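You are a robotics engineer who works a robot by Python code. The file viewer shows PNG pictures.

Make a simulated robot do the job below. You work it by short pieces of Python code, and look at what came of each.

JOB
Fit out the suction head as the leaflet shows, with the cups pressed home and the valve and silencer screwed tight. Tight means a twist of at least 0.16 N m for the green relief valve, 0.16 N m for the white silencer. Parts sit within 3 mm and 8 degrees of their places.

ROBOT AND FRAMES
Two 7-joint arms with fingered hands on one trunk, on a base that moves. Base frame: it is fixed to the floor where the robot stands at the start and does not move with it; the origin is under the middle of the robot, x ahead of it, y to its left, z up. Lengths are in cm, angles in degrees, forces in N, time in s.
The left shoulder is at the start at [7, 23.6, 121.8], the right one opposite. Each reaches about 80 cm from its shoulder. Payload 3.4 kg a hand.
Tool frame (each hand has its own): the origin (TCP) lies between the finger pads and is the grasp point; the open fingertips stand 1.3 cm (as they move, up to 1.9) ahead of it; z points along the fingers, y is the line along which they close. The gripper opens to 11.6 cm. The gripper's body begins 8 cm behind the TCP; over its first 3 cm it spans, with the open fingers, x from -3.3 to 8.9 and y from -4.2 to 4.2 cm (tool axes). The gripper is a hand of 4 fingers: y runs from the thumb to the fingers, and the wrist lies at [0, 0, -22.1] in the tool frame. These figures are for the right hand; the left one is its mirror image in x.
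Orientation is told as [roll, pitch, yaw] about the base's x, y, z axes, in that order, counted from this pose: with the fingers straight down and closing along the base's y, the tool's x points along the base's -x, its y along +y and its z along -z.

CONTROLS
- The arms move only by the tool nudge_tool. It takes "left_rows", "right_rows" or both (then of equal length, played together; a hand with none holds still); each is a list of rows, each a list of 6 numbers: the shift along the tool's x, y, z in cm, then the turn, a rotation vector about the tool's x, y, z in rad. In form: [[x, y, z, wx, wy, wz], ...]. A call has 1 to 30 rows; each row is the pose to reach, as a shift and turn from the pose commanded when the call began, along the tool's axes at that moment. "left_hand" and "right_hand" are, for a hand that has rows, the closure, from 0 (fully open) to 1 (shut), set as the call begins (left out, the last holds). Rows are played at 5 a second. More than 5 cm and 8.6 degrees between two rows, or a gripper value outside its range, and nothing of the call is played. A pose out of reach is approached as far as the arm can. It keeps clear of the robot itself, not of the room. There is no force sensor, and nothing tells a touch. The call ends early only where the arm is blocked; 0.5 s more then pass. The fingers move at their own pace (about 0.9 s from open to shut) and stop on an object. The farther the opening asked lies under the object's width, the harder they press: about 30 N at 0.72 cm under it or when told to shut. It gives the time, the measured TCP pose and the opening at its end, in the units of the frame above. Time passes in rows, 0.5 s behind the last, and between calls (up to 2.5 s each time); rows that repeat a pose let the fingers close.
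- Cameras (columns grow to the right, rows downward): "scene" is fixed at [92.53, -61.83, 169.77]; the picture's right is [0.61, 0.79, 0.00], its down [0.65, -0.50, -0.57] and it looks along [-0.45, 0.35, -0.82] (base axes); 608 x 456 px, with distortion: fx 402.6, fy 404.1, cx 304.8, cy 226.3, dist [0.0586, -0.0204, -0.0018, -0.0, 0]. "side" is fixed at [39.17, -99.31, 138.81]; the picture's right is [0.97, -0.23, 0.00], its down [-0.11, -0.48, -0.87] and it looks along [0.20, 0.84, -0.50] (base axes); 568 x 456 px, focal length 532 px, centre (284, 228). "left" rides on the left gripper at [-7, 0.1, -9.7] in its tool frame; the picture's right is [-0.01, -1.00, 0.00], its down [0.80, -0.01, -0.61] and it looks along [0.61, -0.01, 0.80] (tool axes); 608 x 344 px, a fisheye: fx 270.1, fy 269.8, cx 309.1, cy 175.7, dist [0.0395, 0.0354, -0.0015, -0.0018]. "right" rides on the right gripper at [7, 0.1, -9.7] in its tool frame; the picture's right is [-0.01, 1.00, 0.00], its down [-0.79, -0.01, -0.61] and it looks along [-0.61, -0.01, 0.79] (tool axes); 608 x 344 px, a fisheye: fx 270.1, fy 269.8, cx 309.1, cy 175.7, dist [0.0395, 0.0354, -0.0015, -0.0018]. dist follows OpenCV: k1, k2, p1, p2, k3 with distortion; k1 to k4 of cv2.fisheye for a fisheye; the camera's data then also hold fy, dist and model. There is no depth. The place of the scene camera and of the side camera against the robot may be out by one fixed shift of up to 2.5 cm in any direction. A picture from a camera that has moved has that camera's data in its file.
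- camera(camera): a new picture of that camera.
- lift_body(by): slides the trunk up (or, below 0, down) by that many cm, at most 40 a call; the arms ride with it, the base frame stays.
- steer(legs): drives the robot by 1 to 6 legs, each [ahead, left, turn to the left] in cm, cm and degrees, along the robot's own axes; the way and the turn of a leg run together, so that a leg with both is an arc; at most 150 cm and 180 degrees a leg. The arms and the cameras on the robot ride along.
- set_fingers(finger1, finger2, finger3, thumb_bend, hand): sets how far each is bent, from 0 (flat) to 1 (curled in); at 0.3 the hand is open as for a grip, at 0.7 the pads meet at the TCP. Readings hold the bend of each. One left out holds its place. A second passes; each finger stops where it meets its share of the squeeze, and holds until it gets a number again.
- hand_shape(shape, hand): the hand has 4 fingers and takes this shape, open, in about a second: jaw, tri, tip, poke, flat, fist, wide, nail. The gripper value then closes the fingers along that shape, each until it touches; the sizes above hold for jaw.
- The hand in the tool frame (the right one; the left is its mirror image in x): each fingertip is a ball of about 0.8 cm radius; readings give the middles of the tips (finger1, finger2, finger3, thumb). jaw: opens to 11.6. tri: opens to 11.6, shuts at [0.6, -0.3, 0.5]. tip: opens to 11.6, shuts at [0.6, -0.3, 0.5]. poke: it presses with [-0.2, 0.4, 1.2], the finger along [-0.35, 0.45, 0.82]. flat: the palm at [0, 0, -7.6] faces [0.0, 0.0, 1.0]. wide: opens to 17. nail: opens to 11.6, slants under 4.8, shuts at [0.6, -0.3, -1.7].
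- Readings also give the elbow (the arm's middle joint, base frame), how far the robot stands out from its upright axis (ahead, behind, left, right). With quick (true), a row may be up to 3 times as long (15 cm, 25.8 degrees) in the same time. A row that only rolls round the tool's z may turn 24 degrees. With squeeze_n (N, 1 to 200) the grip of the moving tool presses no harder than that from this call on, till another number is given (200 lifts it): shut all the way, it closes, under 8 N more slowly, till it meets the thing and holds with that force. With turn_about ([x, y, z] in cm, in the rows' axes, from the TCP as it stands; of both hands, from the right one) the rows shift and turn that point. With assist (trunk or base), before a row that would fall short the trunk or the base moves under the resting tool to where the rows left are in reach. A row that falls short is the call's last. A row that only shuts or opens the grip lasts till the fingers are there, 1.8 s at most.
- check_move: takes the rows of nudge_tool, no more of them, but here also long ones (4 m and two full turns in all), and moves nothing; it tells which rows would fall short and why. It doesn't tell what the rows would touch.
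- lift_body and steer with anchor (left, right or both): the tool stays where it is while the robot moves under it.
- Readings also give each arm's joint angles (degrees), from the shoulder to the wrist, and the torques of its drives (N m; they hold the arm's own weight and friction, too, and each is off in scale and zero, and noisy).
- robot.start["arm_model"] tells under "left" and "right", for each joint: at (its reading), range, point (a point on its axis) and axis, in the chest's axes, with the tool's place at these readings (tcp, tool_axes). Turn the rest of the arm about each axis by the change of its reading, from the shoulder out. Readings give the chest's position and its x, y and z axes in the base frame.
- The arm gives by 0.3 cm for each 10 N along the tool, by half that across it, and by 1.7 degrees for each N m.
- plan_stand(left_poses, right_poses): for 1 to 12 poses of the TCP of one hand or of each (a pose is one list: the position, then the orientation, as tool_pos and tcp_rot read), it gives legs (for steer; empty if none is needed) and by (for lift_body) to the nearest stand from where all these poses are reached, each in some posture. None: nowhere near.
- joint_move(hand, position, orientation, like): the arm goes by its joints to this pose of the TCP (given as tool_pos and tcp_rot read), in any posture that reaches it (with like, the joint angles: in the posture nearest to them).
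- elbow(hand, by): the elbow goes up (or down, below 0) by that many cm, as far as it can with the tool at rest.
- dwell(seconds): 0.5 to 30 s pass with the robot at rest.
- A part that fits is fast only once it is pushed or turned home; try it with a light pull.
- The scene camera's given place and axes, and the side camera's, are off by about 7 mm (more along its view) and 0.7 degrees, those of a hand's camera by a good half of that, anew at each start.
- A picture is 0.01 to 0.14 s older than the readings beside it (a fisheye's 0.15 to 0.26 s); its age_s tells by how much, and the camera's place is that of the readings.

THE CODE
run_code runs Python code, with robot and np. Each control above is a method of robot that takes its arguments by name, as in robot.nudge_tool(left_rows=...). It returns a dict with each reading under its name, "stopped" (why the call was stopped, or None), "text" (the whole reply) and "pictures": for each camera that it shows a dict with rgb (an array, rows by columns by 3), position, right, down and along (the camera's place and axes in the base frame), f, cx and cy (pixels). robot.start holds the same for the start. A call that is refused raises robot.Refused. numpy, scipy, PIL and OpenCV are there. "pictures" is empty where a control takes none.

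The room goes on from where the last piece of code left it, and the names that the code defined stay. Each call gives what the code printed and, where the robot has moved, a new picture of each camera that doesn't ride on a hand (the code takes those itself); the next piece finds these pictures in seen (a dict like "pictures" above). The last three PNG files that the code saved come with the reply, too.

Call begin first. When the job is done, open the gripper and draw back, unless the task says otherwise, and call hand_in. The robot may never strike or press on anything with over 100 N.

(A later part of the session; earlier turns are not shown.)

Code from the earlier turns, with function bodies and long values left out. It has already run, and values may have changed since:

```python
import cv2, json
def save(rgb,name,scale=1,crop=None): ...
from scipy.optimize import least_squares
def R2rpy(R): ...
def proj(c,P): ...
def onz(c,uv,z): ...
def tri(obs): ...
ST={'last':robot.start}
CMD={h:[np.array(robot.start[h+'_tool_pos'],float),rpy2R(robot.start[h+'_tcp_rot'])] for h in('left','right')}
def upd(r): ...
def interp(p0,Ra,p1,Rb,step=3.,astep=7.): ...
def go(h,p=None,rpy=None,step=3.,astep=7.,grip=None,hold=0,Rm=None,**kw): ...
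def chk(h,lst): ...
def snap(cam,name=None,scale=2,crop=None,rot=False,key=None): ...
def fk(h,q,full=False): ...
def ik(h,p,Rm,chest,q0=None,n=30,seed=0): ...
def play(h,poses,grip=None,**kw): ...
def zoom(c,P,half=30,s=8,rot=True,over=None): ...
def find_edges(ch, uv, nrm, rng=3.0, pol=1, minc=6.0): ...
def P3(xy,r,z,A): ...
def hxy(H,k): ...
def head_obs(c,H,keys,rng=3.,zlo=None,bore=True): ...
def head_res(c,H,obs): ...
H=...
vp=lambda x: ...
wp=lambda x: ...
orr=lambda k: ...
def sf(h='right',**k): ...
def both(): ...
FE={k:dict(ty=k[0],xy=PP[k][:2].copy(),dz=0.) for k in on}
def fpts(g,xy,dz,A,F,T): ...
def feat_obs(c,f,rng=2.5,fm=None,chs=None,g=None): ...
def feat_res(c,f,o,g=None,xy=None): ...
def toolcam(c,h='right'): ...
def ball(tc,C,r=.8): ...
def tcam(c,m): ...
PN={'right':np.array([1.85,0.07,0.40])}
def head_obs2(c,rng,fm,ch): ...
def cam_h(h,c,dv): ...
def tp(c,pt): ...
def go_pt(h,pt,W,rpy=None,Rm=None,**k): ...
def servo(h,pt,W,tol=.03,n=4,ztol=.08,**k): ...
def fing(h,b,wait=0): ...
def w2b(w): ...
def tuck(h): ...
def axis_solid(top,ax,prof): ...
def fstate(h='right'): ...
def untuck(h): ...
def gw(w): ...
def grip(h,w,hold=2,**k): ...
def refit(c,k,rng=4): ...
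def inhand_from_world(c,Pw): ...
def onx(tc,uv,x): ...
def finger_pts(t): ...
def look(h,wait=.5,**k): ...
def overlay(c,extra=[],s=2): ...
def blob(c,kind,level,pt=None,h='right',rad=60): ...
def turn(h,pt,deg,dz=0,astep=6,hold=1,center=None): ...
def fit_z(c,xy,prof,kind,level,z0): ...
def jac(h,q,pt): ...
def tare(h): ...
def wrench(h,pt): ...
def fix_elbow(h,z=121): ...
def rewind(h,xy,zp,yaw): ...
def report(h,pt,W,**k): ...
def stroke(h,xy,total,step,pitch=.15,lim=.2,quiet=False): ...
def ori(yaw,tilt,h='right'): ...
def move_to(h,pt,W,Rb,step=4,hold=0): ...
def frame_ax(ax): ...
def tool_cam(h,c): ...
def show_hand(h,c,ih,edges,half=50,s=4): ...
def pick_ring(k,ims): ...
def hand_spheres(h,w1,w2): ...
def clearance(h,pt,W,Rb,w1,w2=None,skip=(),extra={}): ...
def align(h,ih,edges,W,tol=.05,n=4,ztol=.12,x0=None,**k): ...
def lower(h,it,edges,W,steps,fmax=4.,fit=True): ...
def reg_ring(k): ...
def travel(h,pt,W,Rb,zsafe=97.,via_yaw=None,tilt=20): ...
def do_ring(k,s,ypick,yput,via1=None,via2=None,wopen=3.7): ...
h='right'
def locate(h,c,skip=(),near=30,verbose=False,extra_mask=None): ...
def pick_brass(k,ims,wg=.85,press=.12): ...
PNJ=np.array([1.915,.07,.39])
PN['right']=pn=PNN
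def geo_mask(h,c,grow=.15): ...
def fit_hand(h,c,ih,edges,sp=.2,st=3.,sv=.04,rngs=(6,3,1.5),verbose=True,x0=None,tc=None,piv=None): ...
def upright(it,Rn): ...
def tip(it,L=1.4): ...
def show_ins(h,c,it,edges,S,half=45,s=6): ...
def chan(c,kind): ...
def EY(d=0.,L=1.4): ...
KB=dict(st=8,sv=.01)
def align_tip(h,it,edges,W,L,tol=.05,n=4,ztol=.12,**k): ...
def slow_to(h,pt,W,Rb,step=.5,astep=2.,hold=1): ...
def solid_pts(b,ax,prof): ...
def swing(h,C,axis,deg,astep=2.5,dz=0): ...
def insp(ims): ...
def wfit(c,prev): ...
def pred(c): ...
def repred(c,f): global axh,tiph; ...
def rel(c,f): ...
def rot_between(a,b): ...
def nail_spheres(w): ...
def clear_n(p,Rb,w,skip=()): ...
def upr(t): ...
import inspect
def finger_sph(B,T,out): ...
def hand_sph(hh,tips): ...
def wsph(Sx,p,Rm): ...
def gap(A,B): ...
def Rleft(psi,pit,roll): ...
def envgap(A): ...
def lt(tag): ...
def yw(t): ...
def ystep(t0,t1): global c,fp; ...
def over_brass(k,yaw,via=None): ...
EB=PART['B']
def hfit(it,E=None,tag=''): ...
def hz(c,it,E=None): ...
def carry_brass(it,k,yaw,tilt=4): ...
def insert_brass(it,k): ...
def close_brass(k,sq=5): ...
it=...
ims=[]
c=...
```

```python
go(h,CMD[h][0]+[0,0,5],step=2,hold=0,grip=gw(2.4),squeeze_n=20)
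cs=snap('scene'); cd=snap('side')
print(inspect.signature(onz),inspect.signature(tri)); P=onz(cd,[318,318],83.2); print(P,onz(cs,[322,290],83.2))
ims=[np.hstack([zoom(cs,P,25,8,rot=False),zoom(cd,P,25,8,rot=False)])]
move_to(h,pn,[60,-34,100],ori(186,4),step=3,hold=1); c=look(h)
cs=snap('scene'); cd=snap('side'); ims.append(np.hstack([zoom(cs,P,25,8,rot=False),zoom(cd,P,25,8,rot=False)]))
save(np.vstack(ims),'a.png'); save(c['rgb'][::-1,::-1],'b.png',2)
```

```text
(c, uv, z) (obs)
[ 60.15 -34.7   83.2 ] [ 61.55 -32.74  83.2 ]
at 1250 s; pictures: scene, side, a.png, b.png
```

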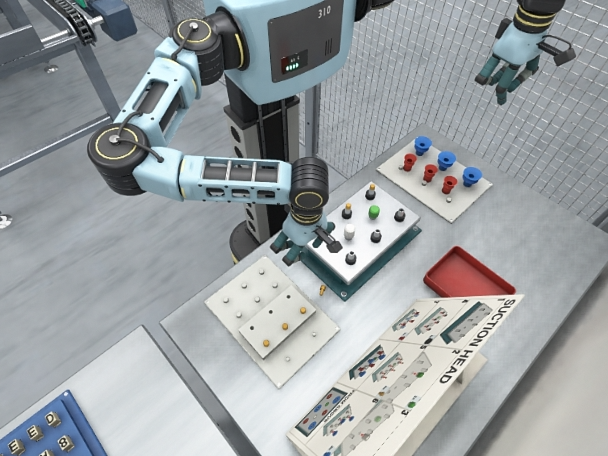

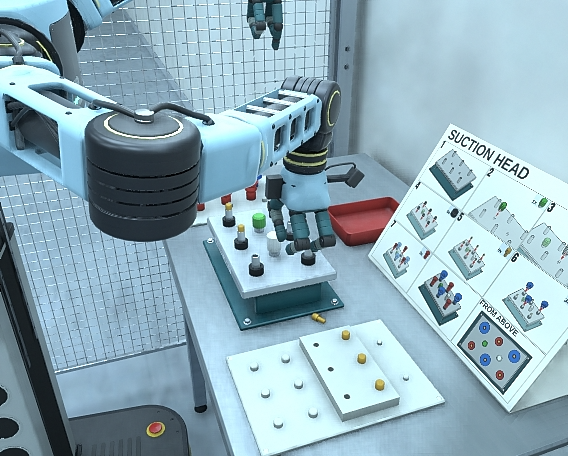

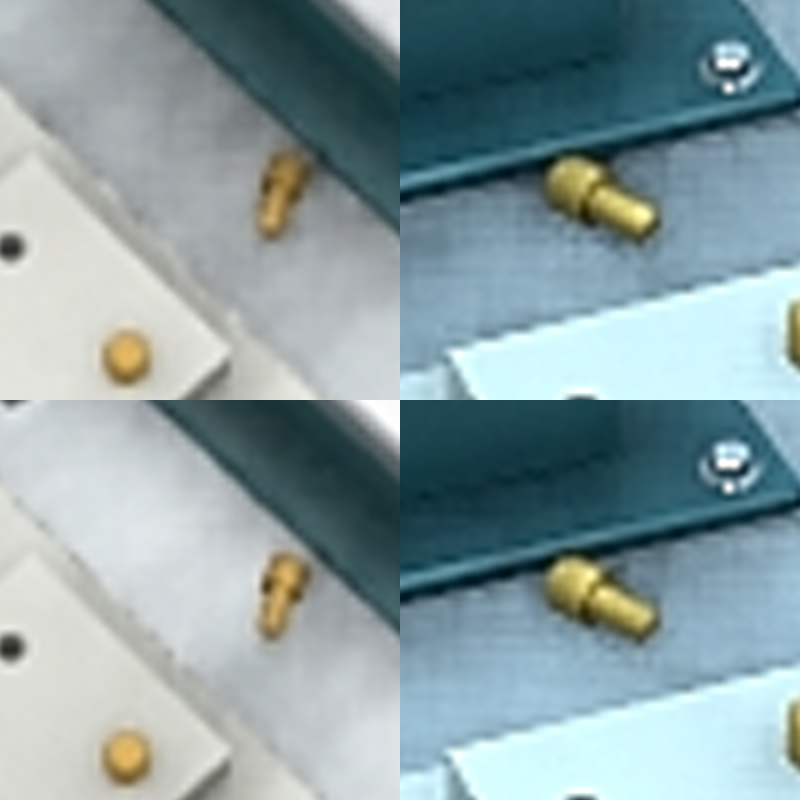

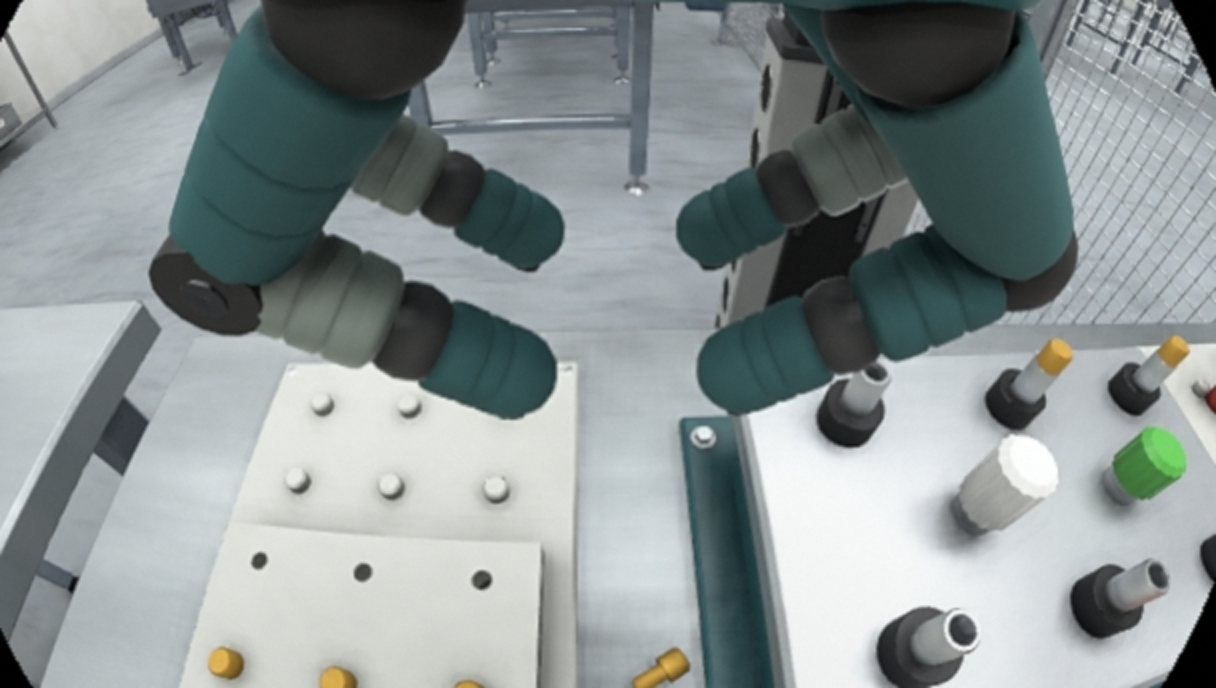

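```python
print('leaflet foot',onz(cd,[370,258],82.6),onz(cd,[513,412],82.6),onz(cs,[290,436],82.6))
print('leaflet top',tri([(cd,[451,124]),(cs,[524,294])]))
print({k:(f['ty'],f['xy'].round(2).tolist()) for k,f in FE.items()})
Rb=ori(186,4); rp=R2rpy(Rb)
chk(h,[(np.r_[xy,z]-Rb@pn,rp) for xy,z in((FE['B4']['xy'],85.4),(FE['B4']['xy'],98),(hxy(H,'S4'),98),(hxy(H,'S4'),93.5),(hxy(H,'S4'),98),(FE['B6']['xy'],98),(FE['B6']['xy'],85.4))])
for k in('S4','S5','S6'): print(k,clear_n(np.r_[hxy(H,k),94.0]-Rb@pn,Rb,2.2,skip=(k,)))
```

```text
leaflet foot [ 75.31 -19.    82.6 ] [ 80.02 -58.55  82.6 ] [ 81.3  -56.75  82.6 ]
leaflet top (array([ 91.22, -13.94, 106.55]), [array([0.1, 0.1]), array([-0. , -0.2])])
{'B4': ('B', [64.78, -39.08]), 'B5': ('B', [65.38, -44.53]), 'B6': ('B', [65.97, -49.98]), 'V': ('V', [56.67, -10.76]), 'rS3': ('R', [53.45, -24.79]), 'rS2': ('R', [52.31, -15.8]), 'rS1': ('R', [51.34, -6.86]), 'rS6': ('R', [62.91, -23.62]), 'rS5': ('R', [61.95, -14.76]), 'rS4': ('R', [61.07, -5.68])}
every row is in reach
right fingertips at the last pose, as now bent (base frame): [[66.3, -52.0, 85.4], [62.6, -52.4, 85.6], [62.1, -48.4, 85.6], [65.8, -48.0, 85.4]]
S4 [(1.34, 'V'), (2.58, 'rS4'), (3.35, 'S5')]
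S5 [(0.73, 'W'), (1.27, 'V'), (2.58, 'rS5')]
S6 [(0.64, 'W'), (2.58, 'rS6'), (3.28, 'S5')]
at 1250 s; pictures: scene, side
```

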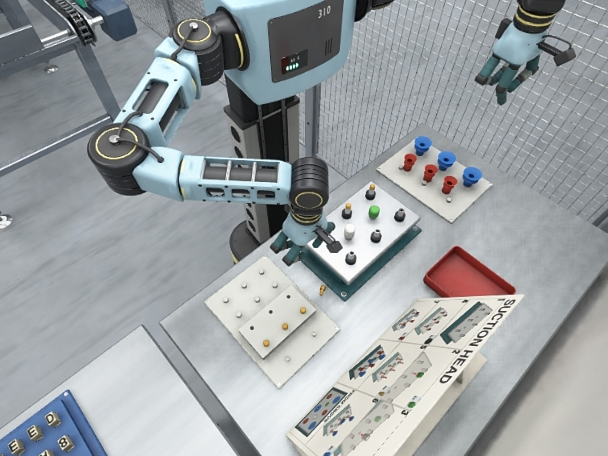

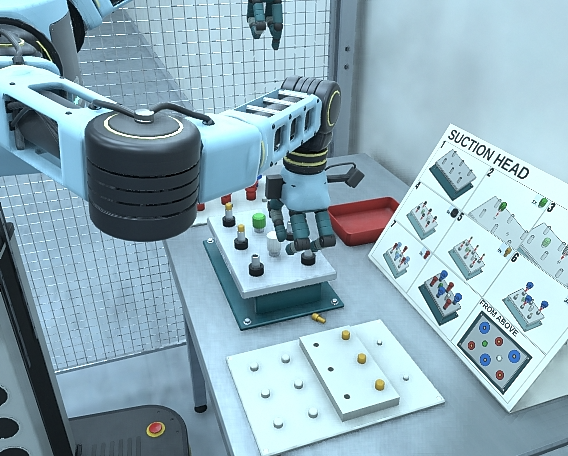

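```python
pn=np.array([1.85,.07,-1.85]); PN['right']=pn
def over_brass(k,yaw,via=None,F0=1.):
    Rb=ori(yaw,4); grip(h,1.9,hold=1,squeeze_n=20)
    travel(h,pn,np.r_[FE[k]['xy'],88.5],Rb,zsafe=98,via_yaw=via,tilt=4)
    c=look(h); refit(c,k); W=np.r_[FE[k]['xy'],86.8]; go(h,CMD[h][0]+W-tp(c,pn),step=1,hold=1)
    c=look(h); refit(c,k,2); W=np.r_[FE[k]['xy'],86.8]; c=servo(h,pn,W,tol=.06,n=2); tare(h)
    go(h,CMD[h][0]-[0,0,1.0],step=.35,hold=0); c=report(h,pn,W)
    for i in range(8):
        e=W-tp(c,pn); e[2]=0
        go(h,CMD[h][0]+(.7*e if np.linalg.norm(e)>.03 else 0)-[0,0,.09],hold=0); c=report(h,pn,W)
        if wrench(h,pn)[0][2]<-F0 or tp(c,pn)[2]<85.3: break
    print(ST['last']['right_fingertips']); return c
def close_brass(k,sq=2,hold=6):
    go(h,grip=1.,hold=hold,squeeze_n=sq); c=look(h,wait=0,skip=(k,)); r=ST['last']; print('w',r['right_width'],r['right_fingertips'][0],r['right_fingertips'][3],'pinch z %.2f'%tp(c,pn)[2],'F',wrench(h,pn)[0].round(1))
    ih=inhand_from_world(c0,np.r_[FE[k]['xy'],84.65]); it=fit_hand(h,c,ih,EB[:2],st=3,sv=.01); return c,it
def hfit(it,E=None,tag=''):
    c=snap(h); r=ST['last']; it=fit_hand(h,c,it['ih'],E or EB,x0=it['x'],**KB); T=np.array(r['right_fingertips'])
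    print('   ',tag,'t',r['t'],'w',r['right_width'],T[0],T[3]); return c,it
ims=[]
c0=over_brass('B4',186); ims.append(zoom(c0,tp(c0,pn+[0,0,1.]),40,5))
c,it=close_brass('B4'); ims.append(hz(c,it,EB[:2]))
go(h,CMD[h][0]+[0,0,.9],step=.5,hold=2); c,it=hfit(it,EB[:2]); ims.append(hz(c,it,EB[:2]))
for i in range(3):
    upd(robot.dwell(seconds=3)); c,it=hfit(it,EB[:2]); ims.append(hz(c,it,EB[:2]))
save(np.vstack([np.hstack(ims[:3]),np.hstack(ims[3:])]),'a.png')
```

```text
refit B4 [64.787, -39.076] moved [0.012, -0.0] med 0.12
  refit B4 [64.791, -39.08] moved [0.004, -0.004] med 0.17
  servo err [0.014, 0.038, -0.028] med 0.13 4
  cmdz 85.71 z 85.82 dxy [-0.01, 0.0] F [-0.0, 0.0, 0.3] Mz 0.010 w 1.95
  cmdz 85.62 z 85.71 dxy [-0.01, 0.01] F [0.1, 0.0, -0.7] Mz 0.001 w 1.95
  cmdz 85.53 z 85.62 dxy [0.0, 0.03] F [0.0, -0.0, -0.1] Mz -0.000 w 1.95
  cmdz 85.44 z 85.53 dxy [0.09, -0.0] F [-0.0, 0.0, 0.1] Mz 0.010 w 1.95
  cmdz 85.35 z 85.46 dxy [-0.04, 0.02] F [-0.3, -0.1, -0.9] Mz -0.002 w 1.95
  cmdz 85.26 z 85.45 dxy [0.0, -0.05] F [0.6, 0.1, -2.1] Mz 0.041 w 1.96
[[1.97, 1.74, -1.9], [-1.87, 1.66, -1.8], [-1.95, -1.65, -1.82], [1.85, -1.8, -1.76]]
w 0.65 [1.93, 1.37, -1.78] [1.78, -1.28, -1.89] pinch z 85.40 F [ 0.1 -0.6 -1.5]
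  inhand (fwd,y,up) [0.12, 0.08, 0.01] tilt [-0.2, 2.7] med 0.51 [13, 13]
  inhand (fwd,y,up) [0.11, 0.07, 0.01] tilt [0.8, 5.3] med 0.34 [13, 12]
     t 1264.9 w 0.63 [ 1.93  1.37 -1.78] [ 1.81 -1.31 -1.72]
  inhand (fwd,y,up) [0.12, 0.07, 0.0] tilt [0.5, 4.8] med 0.31 [13, 10]
     t 1267.9 w 0.63 [ 1.93  1.37 -1.78] [ 1.81 -1.31 -1.72]
  inhand (fwd,y,up) [0.12, 0.07, 0.0] tilt [1.0, 4.3] med 0.26 [13, 10]
     t 1270.9 w 0.63 [ 1.93  1.37 -1.78] [ 1.81 -1.31 -1.72]
  inhand (fwd,y,up) [0.11, 0.07, 0.0] tilt [1.0, 4.6] med 0.31 [13, 11]
     t 1273.9 w 0.63 [ 1.93  1.37 -1.78] [ 1.81 -1.31 -1.72]
at 1274 s; pictures: scene, side, a.png
```

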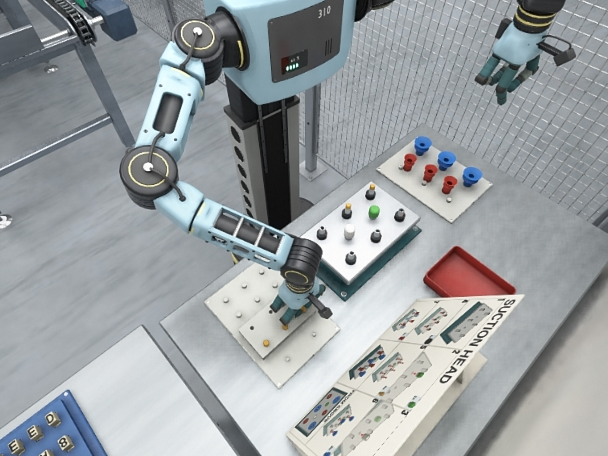

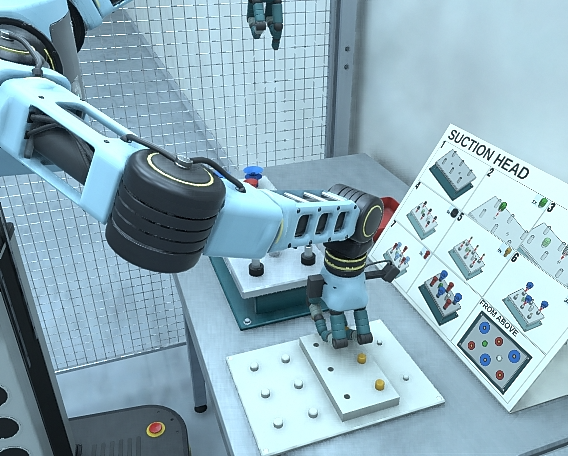

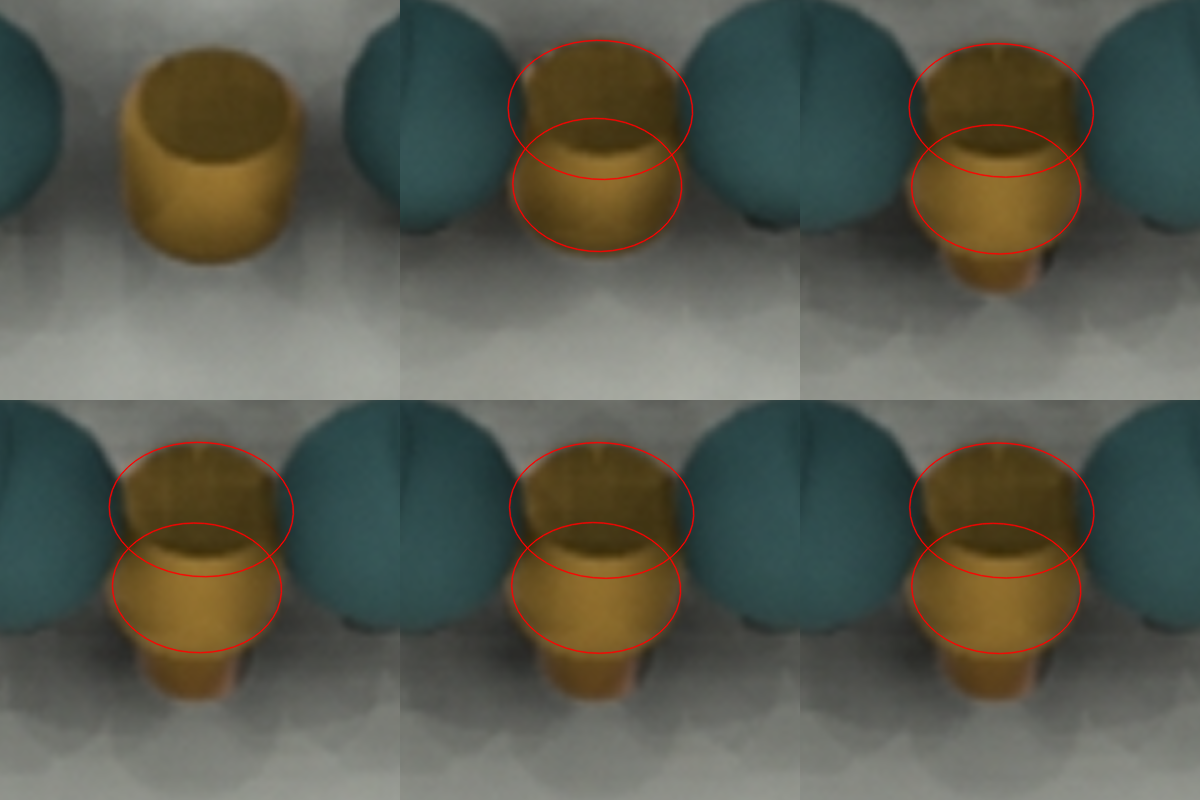

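```python
def ballfit(c,j,arcs=(-80,80),r=.8):
    tc=tool_cam(h,c); C0=np.array(c['tips'][j])+[-.02,.07,-.1]; im=cv2.GaussianBlur(c['rgb'].astype(np.float32),(0,0),.5); ch=np.clip(im[...,0]-(im[...,1]+im[...,2])/2,-30,-4)*4
    v=C0-tc['position']; v/=np.linalg.norm(v); e1=np.array([0,-1. if j==0 else 1.,0]); e1-=v*(e1@v); e1/=np.linalg.norm(e1); e2=np.cross(v,e1); e2*=np.sign(e2[2]); x=np.zeros(2)
    an=np.radians(np.r_[np.linspace(-100,-35,10),np.linspace(35,75,8)] if arcs is None else np.linspace(*arcs,20)); dr=np.outer(np.cos(an),e1)+np.outer(np.sin(an),e2)
    def pts(x,rr=r): C=C0+x[0]*e1+x[1]*e2; d=np.linalg.norm(C-tc['position']); return proj(tc,C+dr*rr/np.sqrt(1-(rr/d)**2))
    for rg in(4,2):
        u=pts(x); n=pts(x,r+.01)-u; n/=np.linalg.norm(n,axis=1)[:,None]; q,ok,m=find_edges(ch,u,n,rg,1,10)
        o=least_squares(lambda x:((pts(x)-q)*n).sum(1)[ok]/.3,x,loss='soft_l1'); x=o.x
    return C0+x[0]*e1+x[1]*e2,np.median(np.abs(o.fun))*.3,ok.sum()
def pinch_off(c,it,hb=.8):
    B=[ballfit(c,j,None) for j in(0,3)]; M=(B[0][0]+B[1][0])/2; cp=tool_cam(h,c)['position']; v=M-cp; Pz=it['b']+it['ax']*hb
    X=cp+v*((Pz-cp)@it['ax'])/(v@it['ax']); print('  balls',[(b[0].round(2).tolist(),round(b[1],2),int(b[2])) for b in B],'insert minus pinch line (toward camera) %.3f'%(Pz-X)[0]); return (Pz-X)[0]
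f0=fit_hand(h,c0,it['ih'],EB[:2],st=.5,sv=.01); pinch_off(c0,f0); pinch_off(c,it)
```

```text
  inhand (fwd,y,up) [0.02, 0.0, 0.01] tilt [0.0, 0.1] med 0.50 [15, 14]
  balls [([1.89, 1.88, -2.05], np.float64(0.29), 16), ([1.77, -1.75, -1.9], np.float64(0.25), 17)] insert minus pinch line (toward camera) 0.083
  balls [([1.81, 1.46, -1.95], np.float64(0.16), 17), ([1.75, -1.24, -1.85], np.float64(0.16), 17)] insert minus pinch line (toward camera) -0.007
at 1274 s; pictures: none, as the robot has not moved
```

```python
def align_b(it,W,tol=.06,n=3):
    for i in range(n+1):
        c=look(h); old=tip(it); it=fit_hand(h,c,it['ih'],EB,x0=it['x'],**KB); e=np.array(W)-tp(c,tip(it))
        print('  align err',e.round(3).tolist(),'axis',(c['tool'][1]@it['ax'])[:2].round(3).tolist(),'med %.2f'%c['med'],len(c['used']),'w',ST['last']['right_width'],'t',ST['last']['t'])
        if np.linalg.norm(old-tip(it))>.3 or it['n'][3]<8 or it['med']>.35 or np.linalg.norm(e[:2])>.7:
            ST['it']=it; ims.append(show_ins(h,c,it,EB,W[:2],40,5)); raise RuntimeError('part moved or fit bad')
        if (np.linalg.norm(e[:2])<tol and abs(e[2])<.2) or i==n: return c,it
        go(h,CMD[h][0]+e*(1 if i<1 else .7),hold=0,step=.6)
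def carry_brass(it,k,yaw,tilt=4,lift=1.8):
    go(h,CMD[h][0]+[0,0,lift],step=.8,hold=1)
    c=snap(h); it=fit_hand(h,c,it['ih'],EB,**KB); ims.append(hz(c,it))
    Sx=hxy(H,k); Rb=ori(yaw,tilt); P=CMD[h][0]+CMD[h][1]@pn; t_=tip(it)
    A=(P-CMD[h][1]@pn,CMD[h][1]); B=(np.r_[P[:2],98]-CMD[h][1]@pn,CMD[h][1]); C=(np.r_[Sx,95.7]-Rb@t_,Rb); D_=(np.r_[Sx,93.1]-Rb@t_,Rb)
    ps=interp(*A,*B,3,5)+interp(*B,*C,3.5,5)+interp(*C,*D_,1.3,5); play(h,ps)
    c,it=align_b(it,np.r_[Sx,92.95]); ims.append(show_ins(h,c,it,EB,Sx,40,5)); return c,it
it['ih']['b']=it['ih']['b']+.05*it['ih']['ax']; it['x'][2]=0
ims=[]
try:
    FE.pop('B4'); c,it=carry_brass(it,'S4',186); c=insert_brass(it,'S4')
finally: save(np.hstack(ims),'a.png')
```

```text
inhand (fwd,y,up) [0.01, 0.09, 0.0] tilt [1.7, -0.3] med 0.28 [13, 12, 8, 15]
  inhand (fwd,y,up) [-0.04, 0.1, -0.0] tilt [2.0, -2.4] med 0.17 [13, 14, 10, 15]
  align err [-0.011, -0.078, -0.038] axis [0.042, 0.041] med 0.21 6 w 0.63 t 1279.8
  inhand (fwd,y,up) [-0.07, 0.11, -0.0] tilt [1.5, -3.2] med 0.19 [13, 13, 10, 15]
  align err [0.018, 0.009, -0.02] axis [0.058, 0.034] med 0.19 6 w 0.63 t 1280.7
   tip [-0.05 -0.09  0.16] F [ 0.3  0.3 -1.2] head moved [-0.04 -0.01 -0.01] w 0.63
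   tip [ 0.12  0.08 -0.16] F [ 0.4  0.3 -1.3] head moved [-0.02 -0.   -0.  ] w 0.63
   tip [ 0.13 -0.02 -0.64] F [ 0.2  0.2 -0.9] head moved [ 0.01 -0.01 -0.  ] w 0.63
at 1287 s; pictures: scene, side, a.png
```

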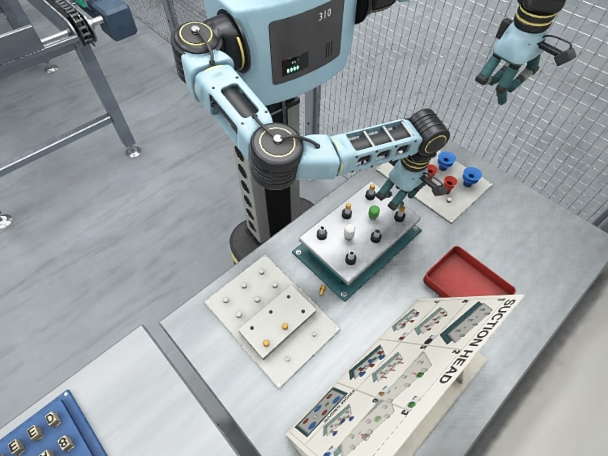

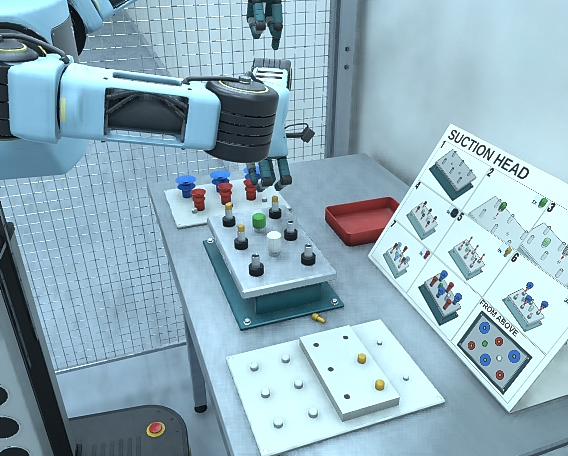

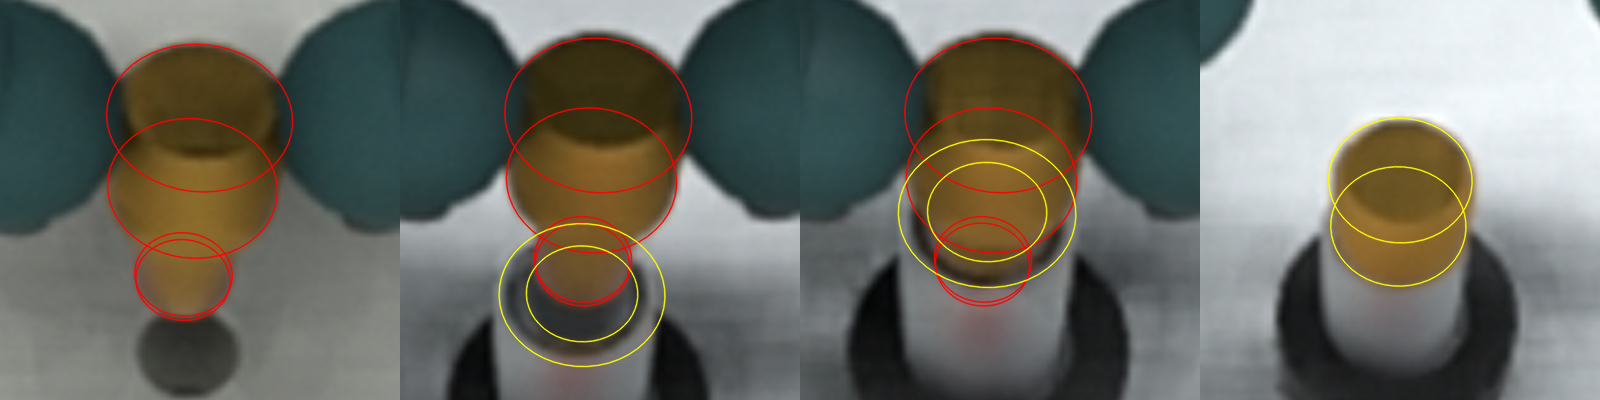

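```python
def pick_test(k):
    global c0
    c0=over_brass(k,186); c,it=close_brass(k)
    it['ih']['b']=it['ih']['b']+.04*it['ih']['ax']
    go(h,CMD[h][0]+[0,0,.9],step=.5,hold=2); c,it=hfit(it,EB[:2]); ims.append(hz(c,it,EB[:2])); off=pinch_off(c,it); return c,it,off
ims=[]
c,it,off=pick_test('B5'); save(np.hstack(ims),'a.png')
```

```text
refit B5 [65.389, -44.526] moved [0.013, 0.006] med 0.13
  refit B5 [65.39, -44.532] moved [0.001, -0.005] med 0.07
  servo err [0.008, 0.05, 0.03] med 0.13 3
  cmdz 85.68 z 85.76 dxy [-0.04, -0.04] F [0.0, -0.0, 0.1] Mz 0.010 w 1.92
  cmdz 85.59 z 85.68 dxy [-0.02, -0.01] F [0.0, 0.1, 0.2] Mz 0.001 w 1.92
  cmdz 85.50 z 85.60 dxy [0.01, 0.02] F [0.0, 0.0, 0.1] Mz -0.019 w 1.92
  cmdz 85.41 z 85.45 dxy [-0.03, -0.03] F [-0.3, -0.2, -1.4] Mz 0.008 w 1.96
[[1.9, 1.69, -1.7], [-1.87, 1.65, -1.83], [-1.93, -1.79, -1.71], [1.78, -1.74, -1.65]]
w 0.63 [1.92, 1.31, -1.71] [1.82, -1.3, -1.76] pinch z 85.42 F [-0.4  0.2  0.7]
  inhand (fwd,y,up) [0.04, 0.03, 0.01] tilt [0.5, 3.2] med 0.63 [12, 14]
  inhand (fwd,y,up) [0.0, 0.07, 0.01] tilt [-2.1, 6.3] med 0.57 [12, 13]
     t 1304.6 w 0.66 [ 1.87  1.29 -1.64] [ 1.82 -1.3  -1.76]
  balls [([1.75, 1.42, -1.81], np.float64(0.14), 16), ([1.76, -1.25, -1.89], np.float64(0.14), 17)] insert minus pinch line (toward camera) 0.095
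at 1305 s; pictures: scene, side, a.png
```

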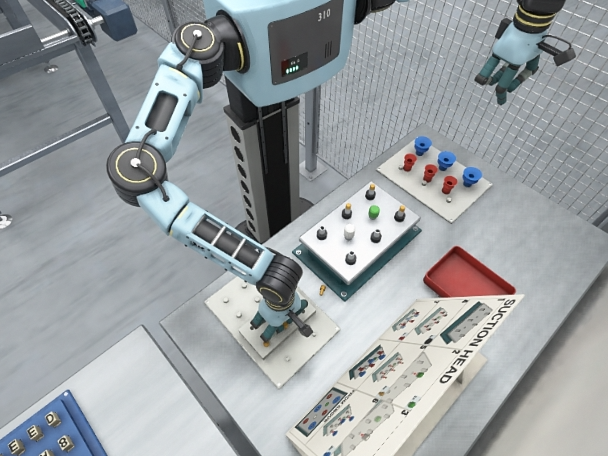

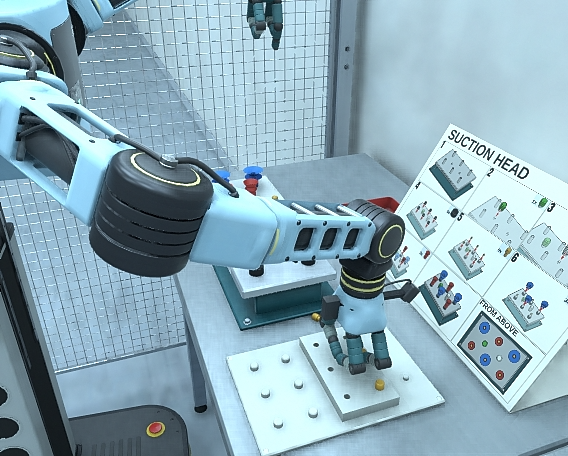

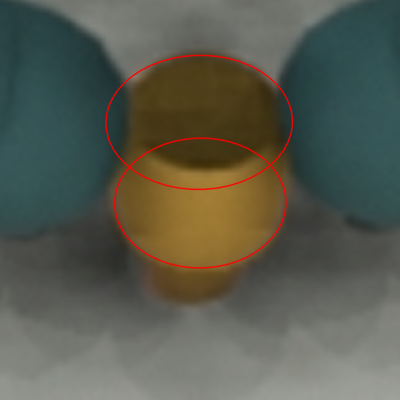

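```python
def regrip(k,dx,dz=0):
    global c0
    go(h,CMD[h][0]-[0,0,.8],step=.3,hold=0); grip(h,1.9,hold=4,squeeze_n=20)
    tx=CMD[h][1][:,0]*[1,1,0]; go(h,CMD[h][0]+dx*tx+[0,0,.3],hold=0); tare(h); W=np.r_[FE[k]['xy'],86.8]
    go(h,CMD[h][0]-[0,0,.3],step=.15,hold=0); c0=report(h,pn,W)
    for i in range(4):
        if wrench(h,pn)[0][2]<-2.2: break
        go(h,CMD[h][0]-[0,0,.08],hold=0); c0=report(h,pn,W)
    c,it=close_brass(k); it['ih']['b']=it['ih']['b']+.04*it['ih']['ax']
    go(h,CMD[h][0]+[0,0,.9],step=.5,hold=2); c,it=hfit(it,EB[:2]); ims.append(hz(c,it,EB[:2])); off=pinch_off(c,it); return c,it,off
c,it,off=regrip('B5',.08); save(np.hstack(ims),'a.png')
```

```text
cmdz 85.51 z 85.54 dxy [-0.02, 0.03] F [0.4, 0.0, -0.7] Mz 0.031 w 1.87
  cmdz 85.43 z 85.48 dxy [-0.0, 0.05] F [0.5, 0.3, -1.7] Mz 0.035 w 1.87
  cmdz 85.35 z 85.46 dxy [0.01, 0.09] F [1.2, 0.2, -2.4] Mz 0.043 w 1.88
w 0.6 [1.88, 1.27, -1.72] [1.79, -1.19, -1.81] pinch z 85.42 F [ 0.3  0.4 -1.8]
  inhand (fwd,y,up) [0.12, -0.04, 0.0] tilt [-2.6, 1.1] med 0.35 [12, 10]
  inhand (fwd,y,up) [0.05, -0.02, 0.01] tilt [-2.3, 4.3] med 0.57 [12, 12]
     t 1313.5 w 0.59 [ 1.88  1.27 -1.72] [ 1.79 -1.19 -1.81]
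  balls [([1.8, 1.45, -1.87], np.float64(0.21), 16), ([1.79, -1.21, -1.91], np.float64(0.2), 17)] insert minus pinch line (toward camera) -0.010
at 1314 s; pictures: scene, side, a.png
```

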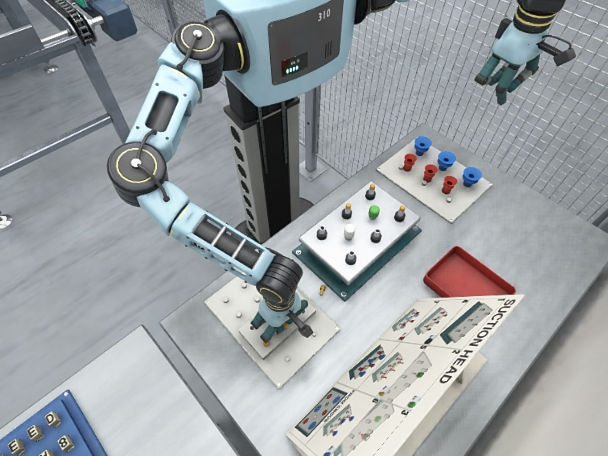

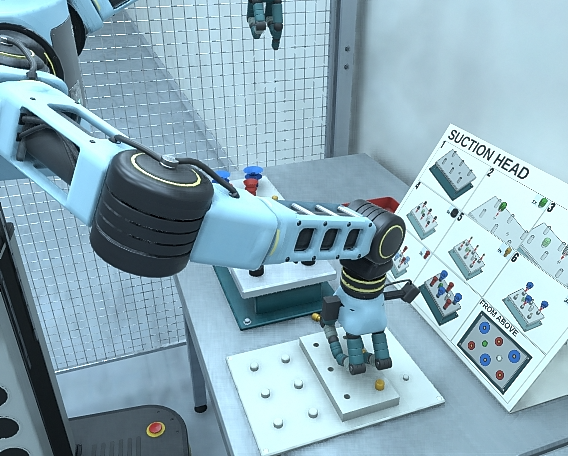

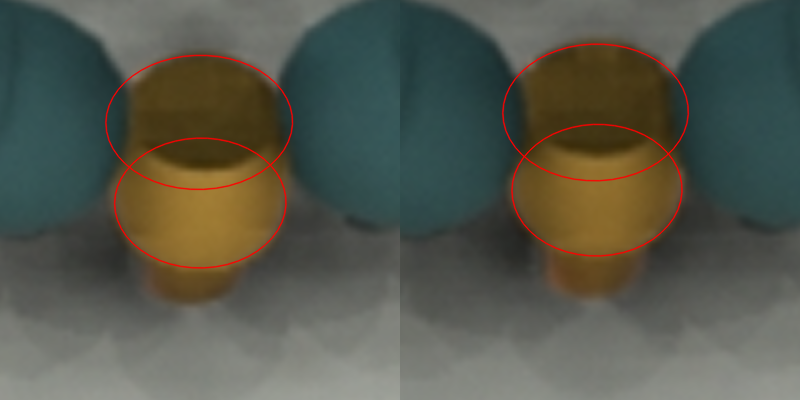

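```python
exec(inspect.getsource(insert_brass).replace('F[2]<-1.5','F[2]<-2.3'))
ims=[]
try:
    FE.pop('B5'); c,it=carry_brass(it,'S5',186); c=insert_brass(it,'S5')
finally: save(np.hstack(ims),'a.png')
```

```text
inhand (fwd,y,up) [0.02, -0.03, 0.0] tilt [-1.9, -0.5] med 0.35 [11, 11, 8, 15]
  inhand (fwd,y,up) [-0.02, -0.03, -0.0] tilt [-3.1, -2.4] med 0.24 [12, 14, 8, 15]
  align err [-0.099, -0.18, -0.122] axis [0.055, -0.058] med 0.15 5 w 0.59 t 1318.6
  inhand (fwd,y,up) [-0.02, -0.02, -0.0] tilt [-3.1, -2.7] med 0.13 [12, 14, 8, 15]
  align err [-0.006, 0.047, -0.004] axis [0.063, -0.053] med 0.12 5 w 0.59 t 1320.4
   tip [-0.1   0.01  0.07] F [ 0.3  0.2 -1.1] head moved [-0.01 -0.   -0.  ] w 0.59
   tip [-0.05 -0.06 -0.11] F [ 0.3  0.1 -1.3] head moved [ 0.01  0.   -0.01] w 0.59
   tip [-0.   -0.07 -0.58] F [ 0.3  0.2 -1.3] head moved [ 0.03 -0.   -0.  ] w 0.59
at 1327 s; pictures: scene, side, a.png
```

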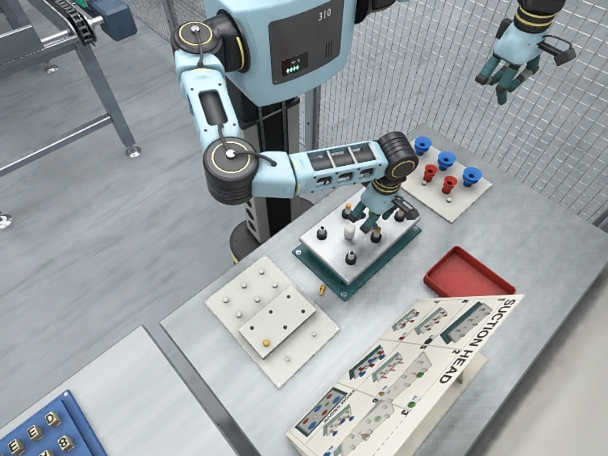

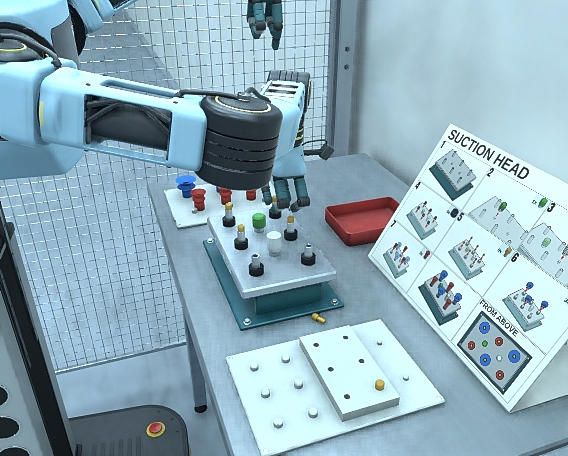

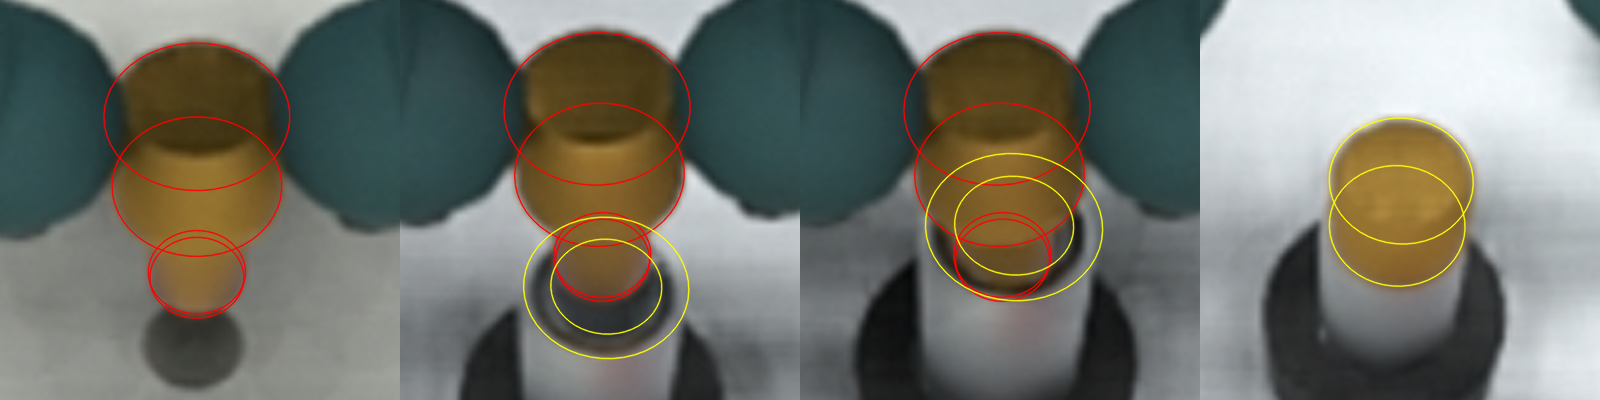

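```python
chest=np.array(ST['last']['chest position']); q=np.array(ST['last']['right_joint angles'])
for nm,P,yaw,tl in(('S3',np.r_[hxy(H,'S3'),95],276,-50),('S6',np.r_[hxy(H,'S6'),95],276,-50),('pick',[63.3,-48,85.4],276,40),('pick2',[63.3,-48,85.4],246,40)):
    Rb=ori(yaw,tl); sol=ik(h,np.array(P)-Rb@PNJ,Rb,chest,q0=q,n=6); print(nm,[(s.round(0).tolist(),(fk(h,s,True)[2][3]+chest).round(0).tolist()) for s in sol[:3]])
ims=[]
exec(inspect.getsource(over_brass).replace('F0=1.','F0=2.'))
c,it,off=pick_test('B6'); save(np.hstack(ims),'a.png')
```

```text
S3 [([30.0, 70.0, -52.0, 111.0, -63.0, 59.0, -169.0], [30.0, -59.0, 116.0]), ([103.0, 68.0, -137.0, 111.0, -33.0, 42.0, 171.0], [35.0, -58.0, 125.0]), ([111.0, -21.0, 147.0, 111.0, -90.0, -88.0, -86.0], [48.0, -25.0, 132.0])]
S6 [([44.0, 53.0, -56.0, 87.0, -66.0, 70.0, -170.0], [37.0, -54.0, 112.0]), ([103.0, 46.0, -141.0, 87.0, -8.0, 48.0, 158.0], [43.0, -52.0, 127.0]), ([106.0, -17.0, 146.0, 87.0, -91.0, -88.0, -68.0], [49.0, -27.0, 130.0])]
pick [([82.0, 48.0, -116.0, 93.0, -127.0, 88.0, -129.0], [43.0, -52.0, 120.0]), ([91.0, 44.0, -131.0, 93.0, 61.0, -81.0, 55.0], [44.0, -51.0, 123.0])]
pick2 [([80.0, 38.0, -115.0, 72.0, -107.0, 94.0, -116.0], [46.0, -48.0, 120.0]), ([27.0, 3.0, 1.0, 72.0, 142.0, 111.0, -169.0], [38.0, -35.0, 102.0])]
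  refit B6 [65.974, -49.985] moved [0.001, -0.0] med 0.13
  refit B6 [65.975, -49.987] moved [0.002, -0.002] med 0.11
  servo err [0.062, -0.028, 0.033] med 0.12 1
  servo err [0.05, -0.037, 0.04] med 0.11 1
  servo err [0.002, -0.054, -0.091] med 0.04 1
  cmdz 85.73 z 85.80 dxy [0.08, 0.05] F [-0.0, 0.1, 0.4] Mz -0.018 w 1.87
  cmdz 85.64 z 85.78 dxy [-0.02, -0.03] F [-0.0, 0.1, 0.2] Mz -0.018 w 1.87
  cmdz 85.55 z 85.60 dxy [0.0, 0.01] F [-0.1, -0.0, 0.3] Mz -0.010 w 1.87
  cmdz 85.46 z 85.55 dxy [-0.03, 0.01] F [0.3, 0.1, -0.9] Mz 0.011 w 1.87
  cmdz 85.37 z 85.43 dxy [-0.07, 0.02] F [-0.0, 0.0, 0.0] Mz -0.019 w 1.87
  cmdz 85.28 z 85.39 dxy [0.01, -0.03] F [0.2, 0.1, -0.3] Mz -0.029 w 1.89
  cmdz 85.19 z 85.36 dxy [0.03, 0.02] F [-0.4, 0.4, -4.2] Mz -0.052 w 1.89
[[1.92, 1.78, -1.82], [-1.9, 1.83, -1.65], [-1.94, -1.72, -1.7], [1.77, -1.74, -1.81]]
w 0.69 [1.86, 1.31, -1.71] [1.79, -1.34, -1.79] pinch z 85.35 F [-0.2  0.  -3.2]
  inhand (fwd,y,up) [0.08, 0.04, 0.0] tilt [-1.6, 1.6] med 0.22 [12, 10]
  inhand (fwd,y,up) [-0.02, 0.03, 0.0] tilt [-0.1, 3.7] med 0.42 [13, 13]
     t 1348.0 w 0.63 [ 1.83  1.35 -1.59] [ 1.76 -1.37 -1.71]
  balls [([1.71, 1.46, -1.76], np.float64(0.21), 17), ([1.72, -1.24, -1.81], np.float64(0.15), 17)] insert minus pinch line (toward camera) -0.029
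at 1348 s; pictures: scene, side, a.png
```

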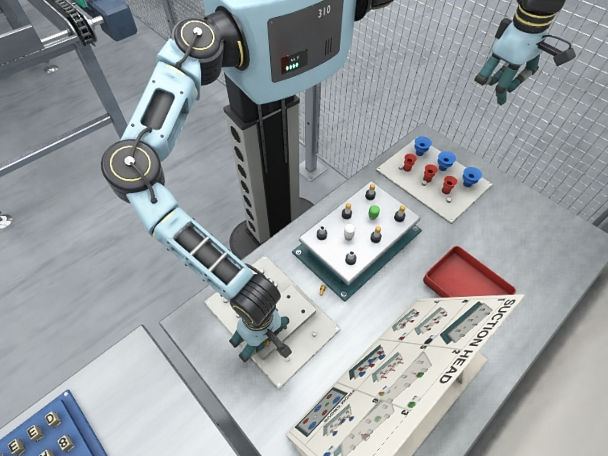

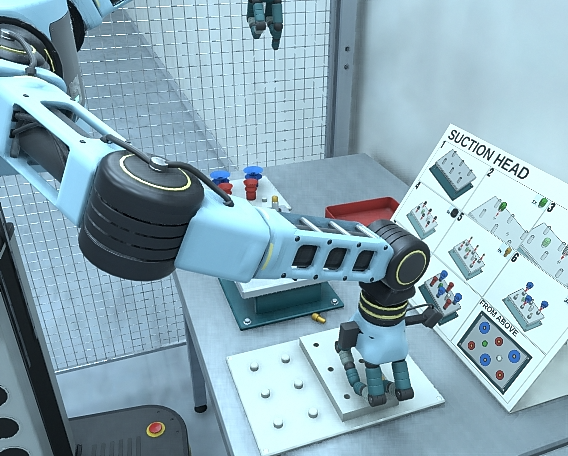

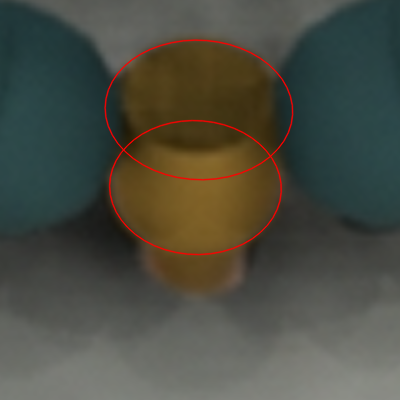

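```python
it['ih']['b']=it['ih']['b']-.06*it['ih']['ax']
ims=[]
try:
    B6f=FE.pop('B6'); c,it=carry_brass(it,'S3',186); c=insert_brass(it,'S3')
finally: save(np.hstack(ims),'a.png')
```

```text
inhand (fwd,y,up) [0.0, 0.04, 0.01] tilt [-1.4, -0.6] med 0.25 [12, 12, 8, 15]
  inhand (fwd,y,up) [-0.03, 0.03, -0.0] tilt [-1.8, -2.6] med 0.13 [12, 13, 8, 15]
  align err [-0.164, -0.145, -0.118] axis [0.053, -0.025] med 0.18 4 w 0.62 t 1353.6
  inhand (fwd,y,up) [-0.04, 0.02, -0.0] tilt [-1.8, -3.2] med 0.12 [12, 13, 8, 15]
  align err [0.049, 0.033, -0.06] axis [0.061, -0.022] med 0.12 4 w 0.62 t 1354.7
   tip [-0.08 -0.05  0.22] F [ 0.4  0.2 -1.4] head moved [-0.01  0.   -0.  ] w 0.62
   tip [-0.09 -0.07 -0.09] F [ 0.3  0.1 -1.8] head moved [ 0.03  0.   -0.  ] w 0.62
   tip [-0.09 -0.07 -0.57] F [ 0.4  0.1 -1.7] head moved [ 0.06  0.   -0.  ] w 0.62
at 1361 s; pictures: scene, side, a.png
```

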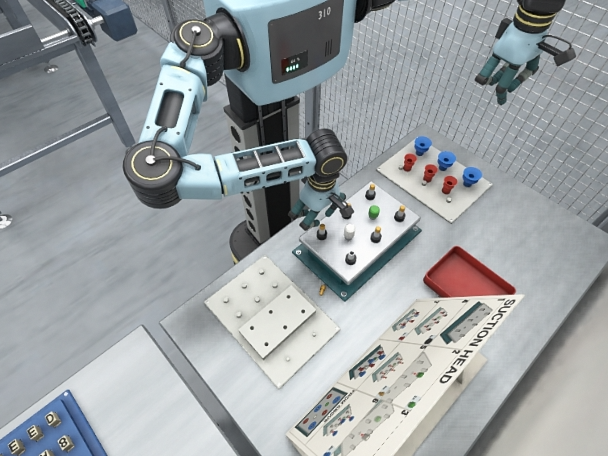

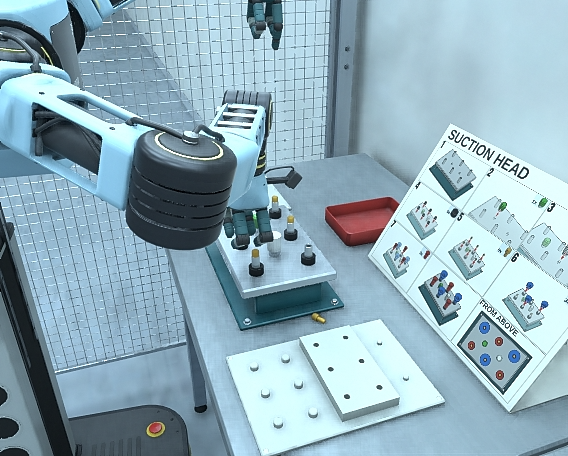

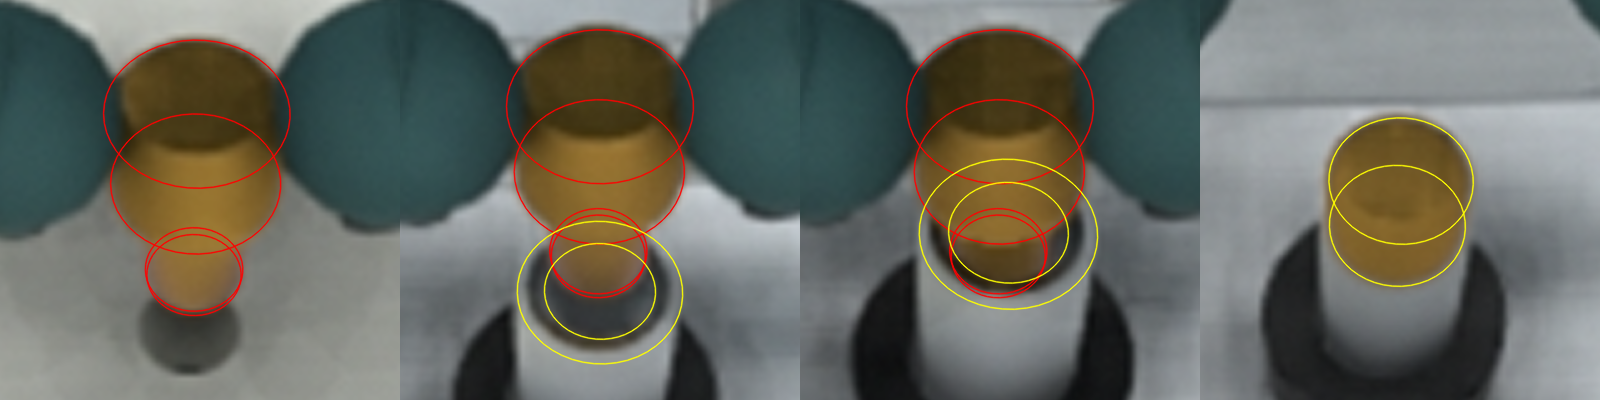

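```python
go(h,CMD[h][0]+[0,0,3],step=2)
LV=[]
for P,yaw in(([62,-33.5,98],186),([64,-34.5,92],186),([60.5,-34,91],186)):
    move_to(h,pn,P,ori(yaw,4),step=2.5,hold=1); c=look(h); LV.append(c); print(c['used'],c['dv'].round(3))
save(np.hstack([zoom(c,[61.7,-32.3,83.2],45,5) for c in LV]),'a.png'); save(LV[1]['rgb'][::-1,::-1],'b.png',2); save(LV[2]['rgb'][::-1,::-1],'c.png',2)
```

```text
['V', 'rS6', 'rS5', 'S6'] [-0.01  0.18 -0.09 -0.    0.01 -0.  ]
['rS6', 'rS5', 'S6'] [-0.01  0.16  0.02  0.    0.    0.  ]
['rS2', 'rS6'] [-0.11  0.07  0.03  0.    0.   -0.  ]
at 1367 s; pictures: scene, side, a.png, b.png, c.png
```

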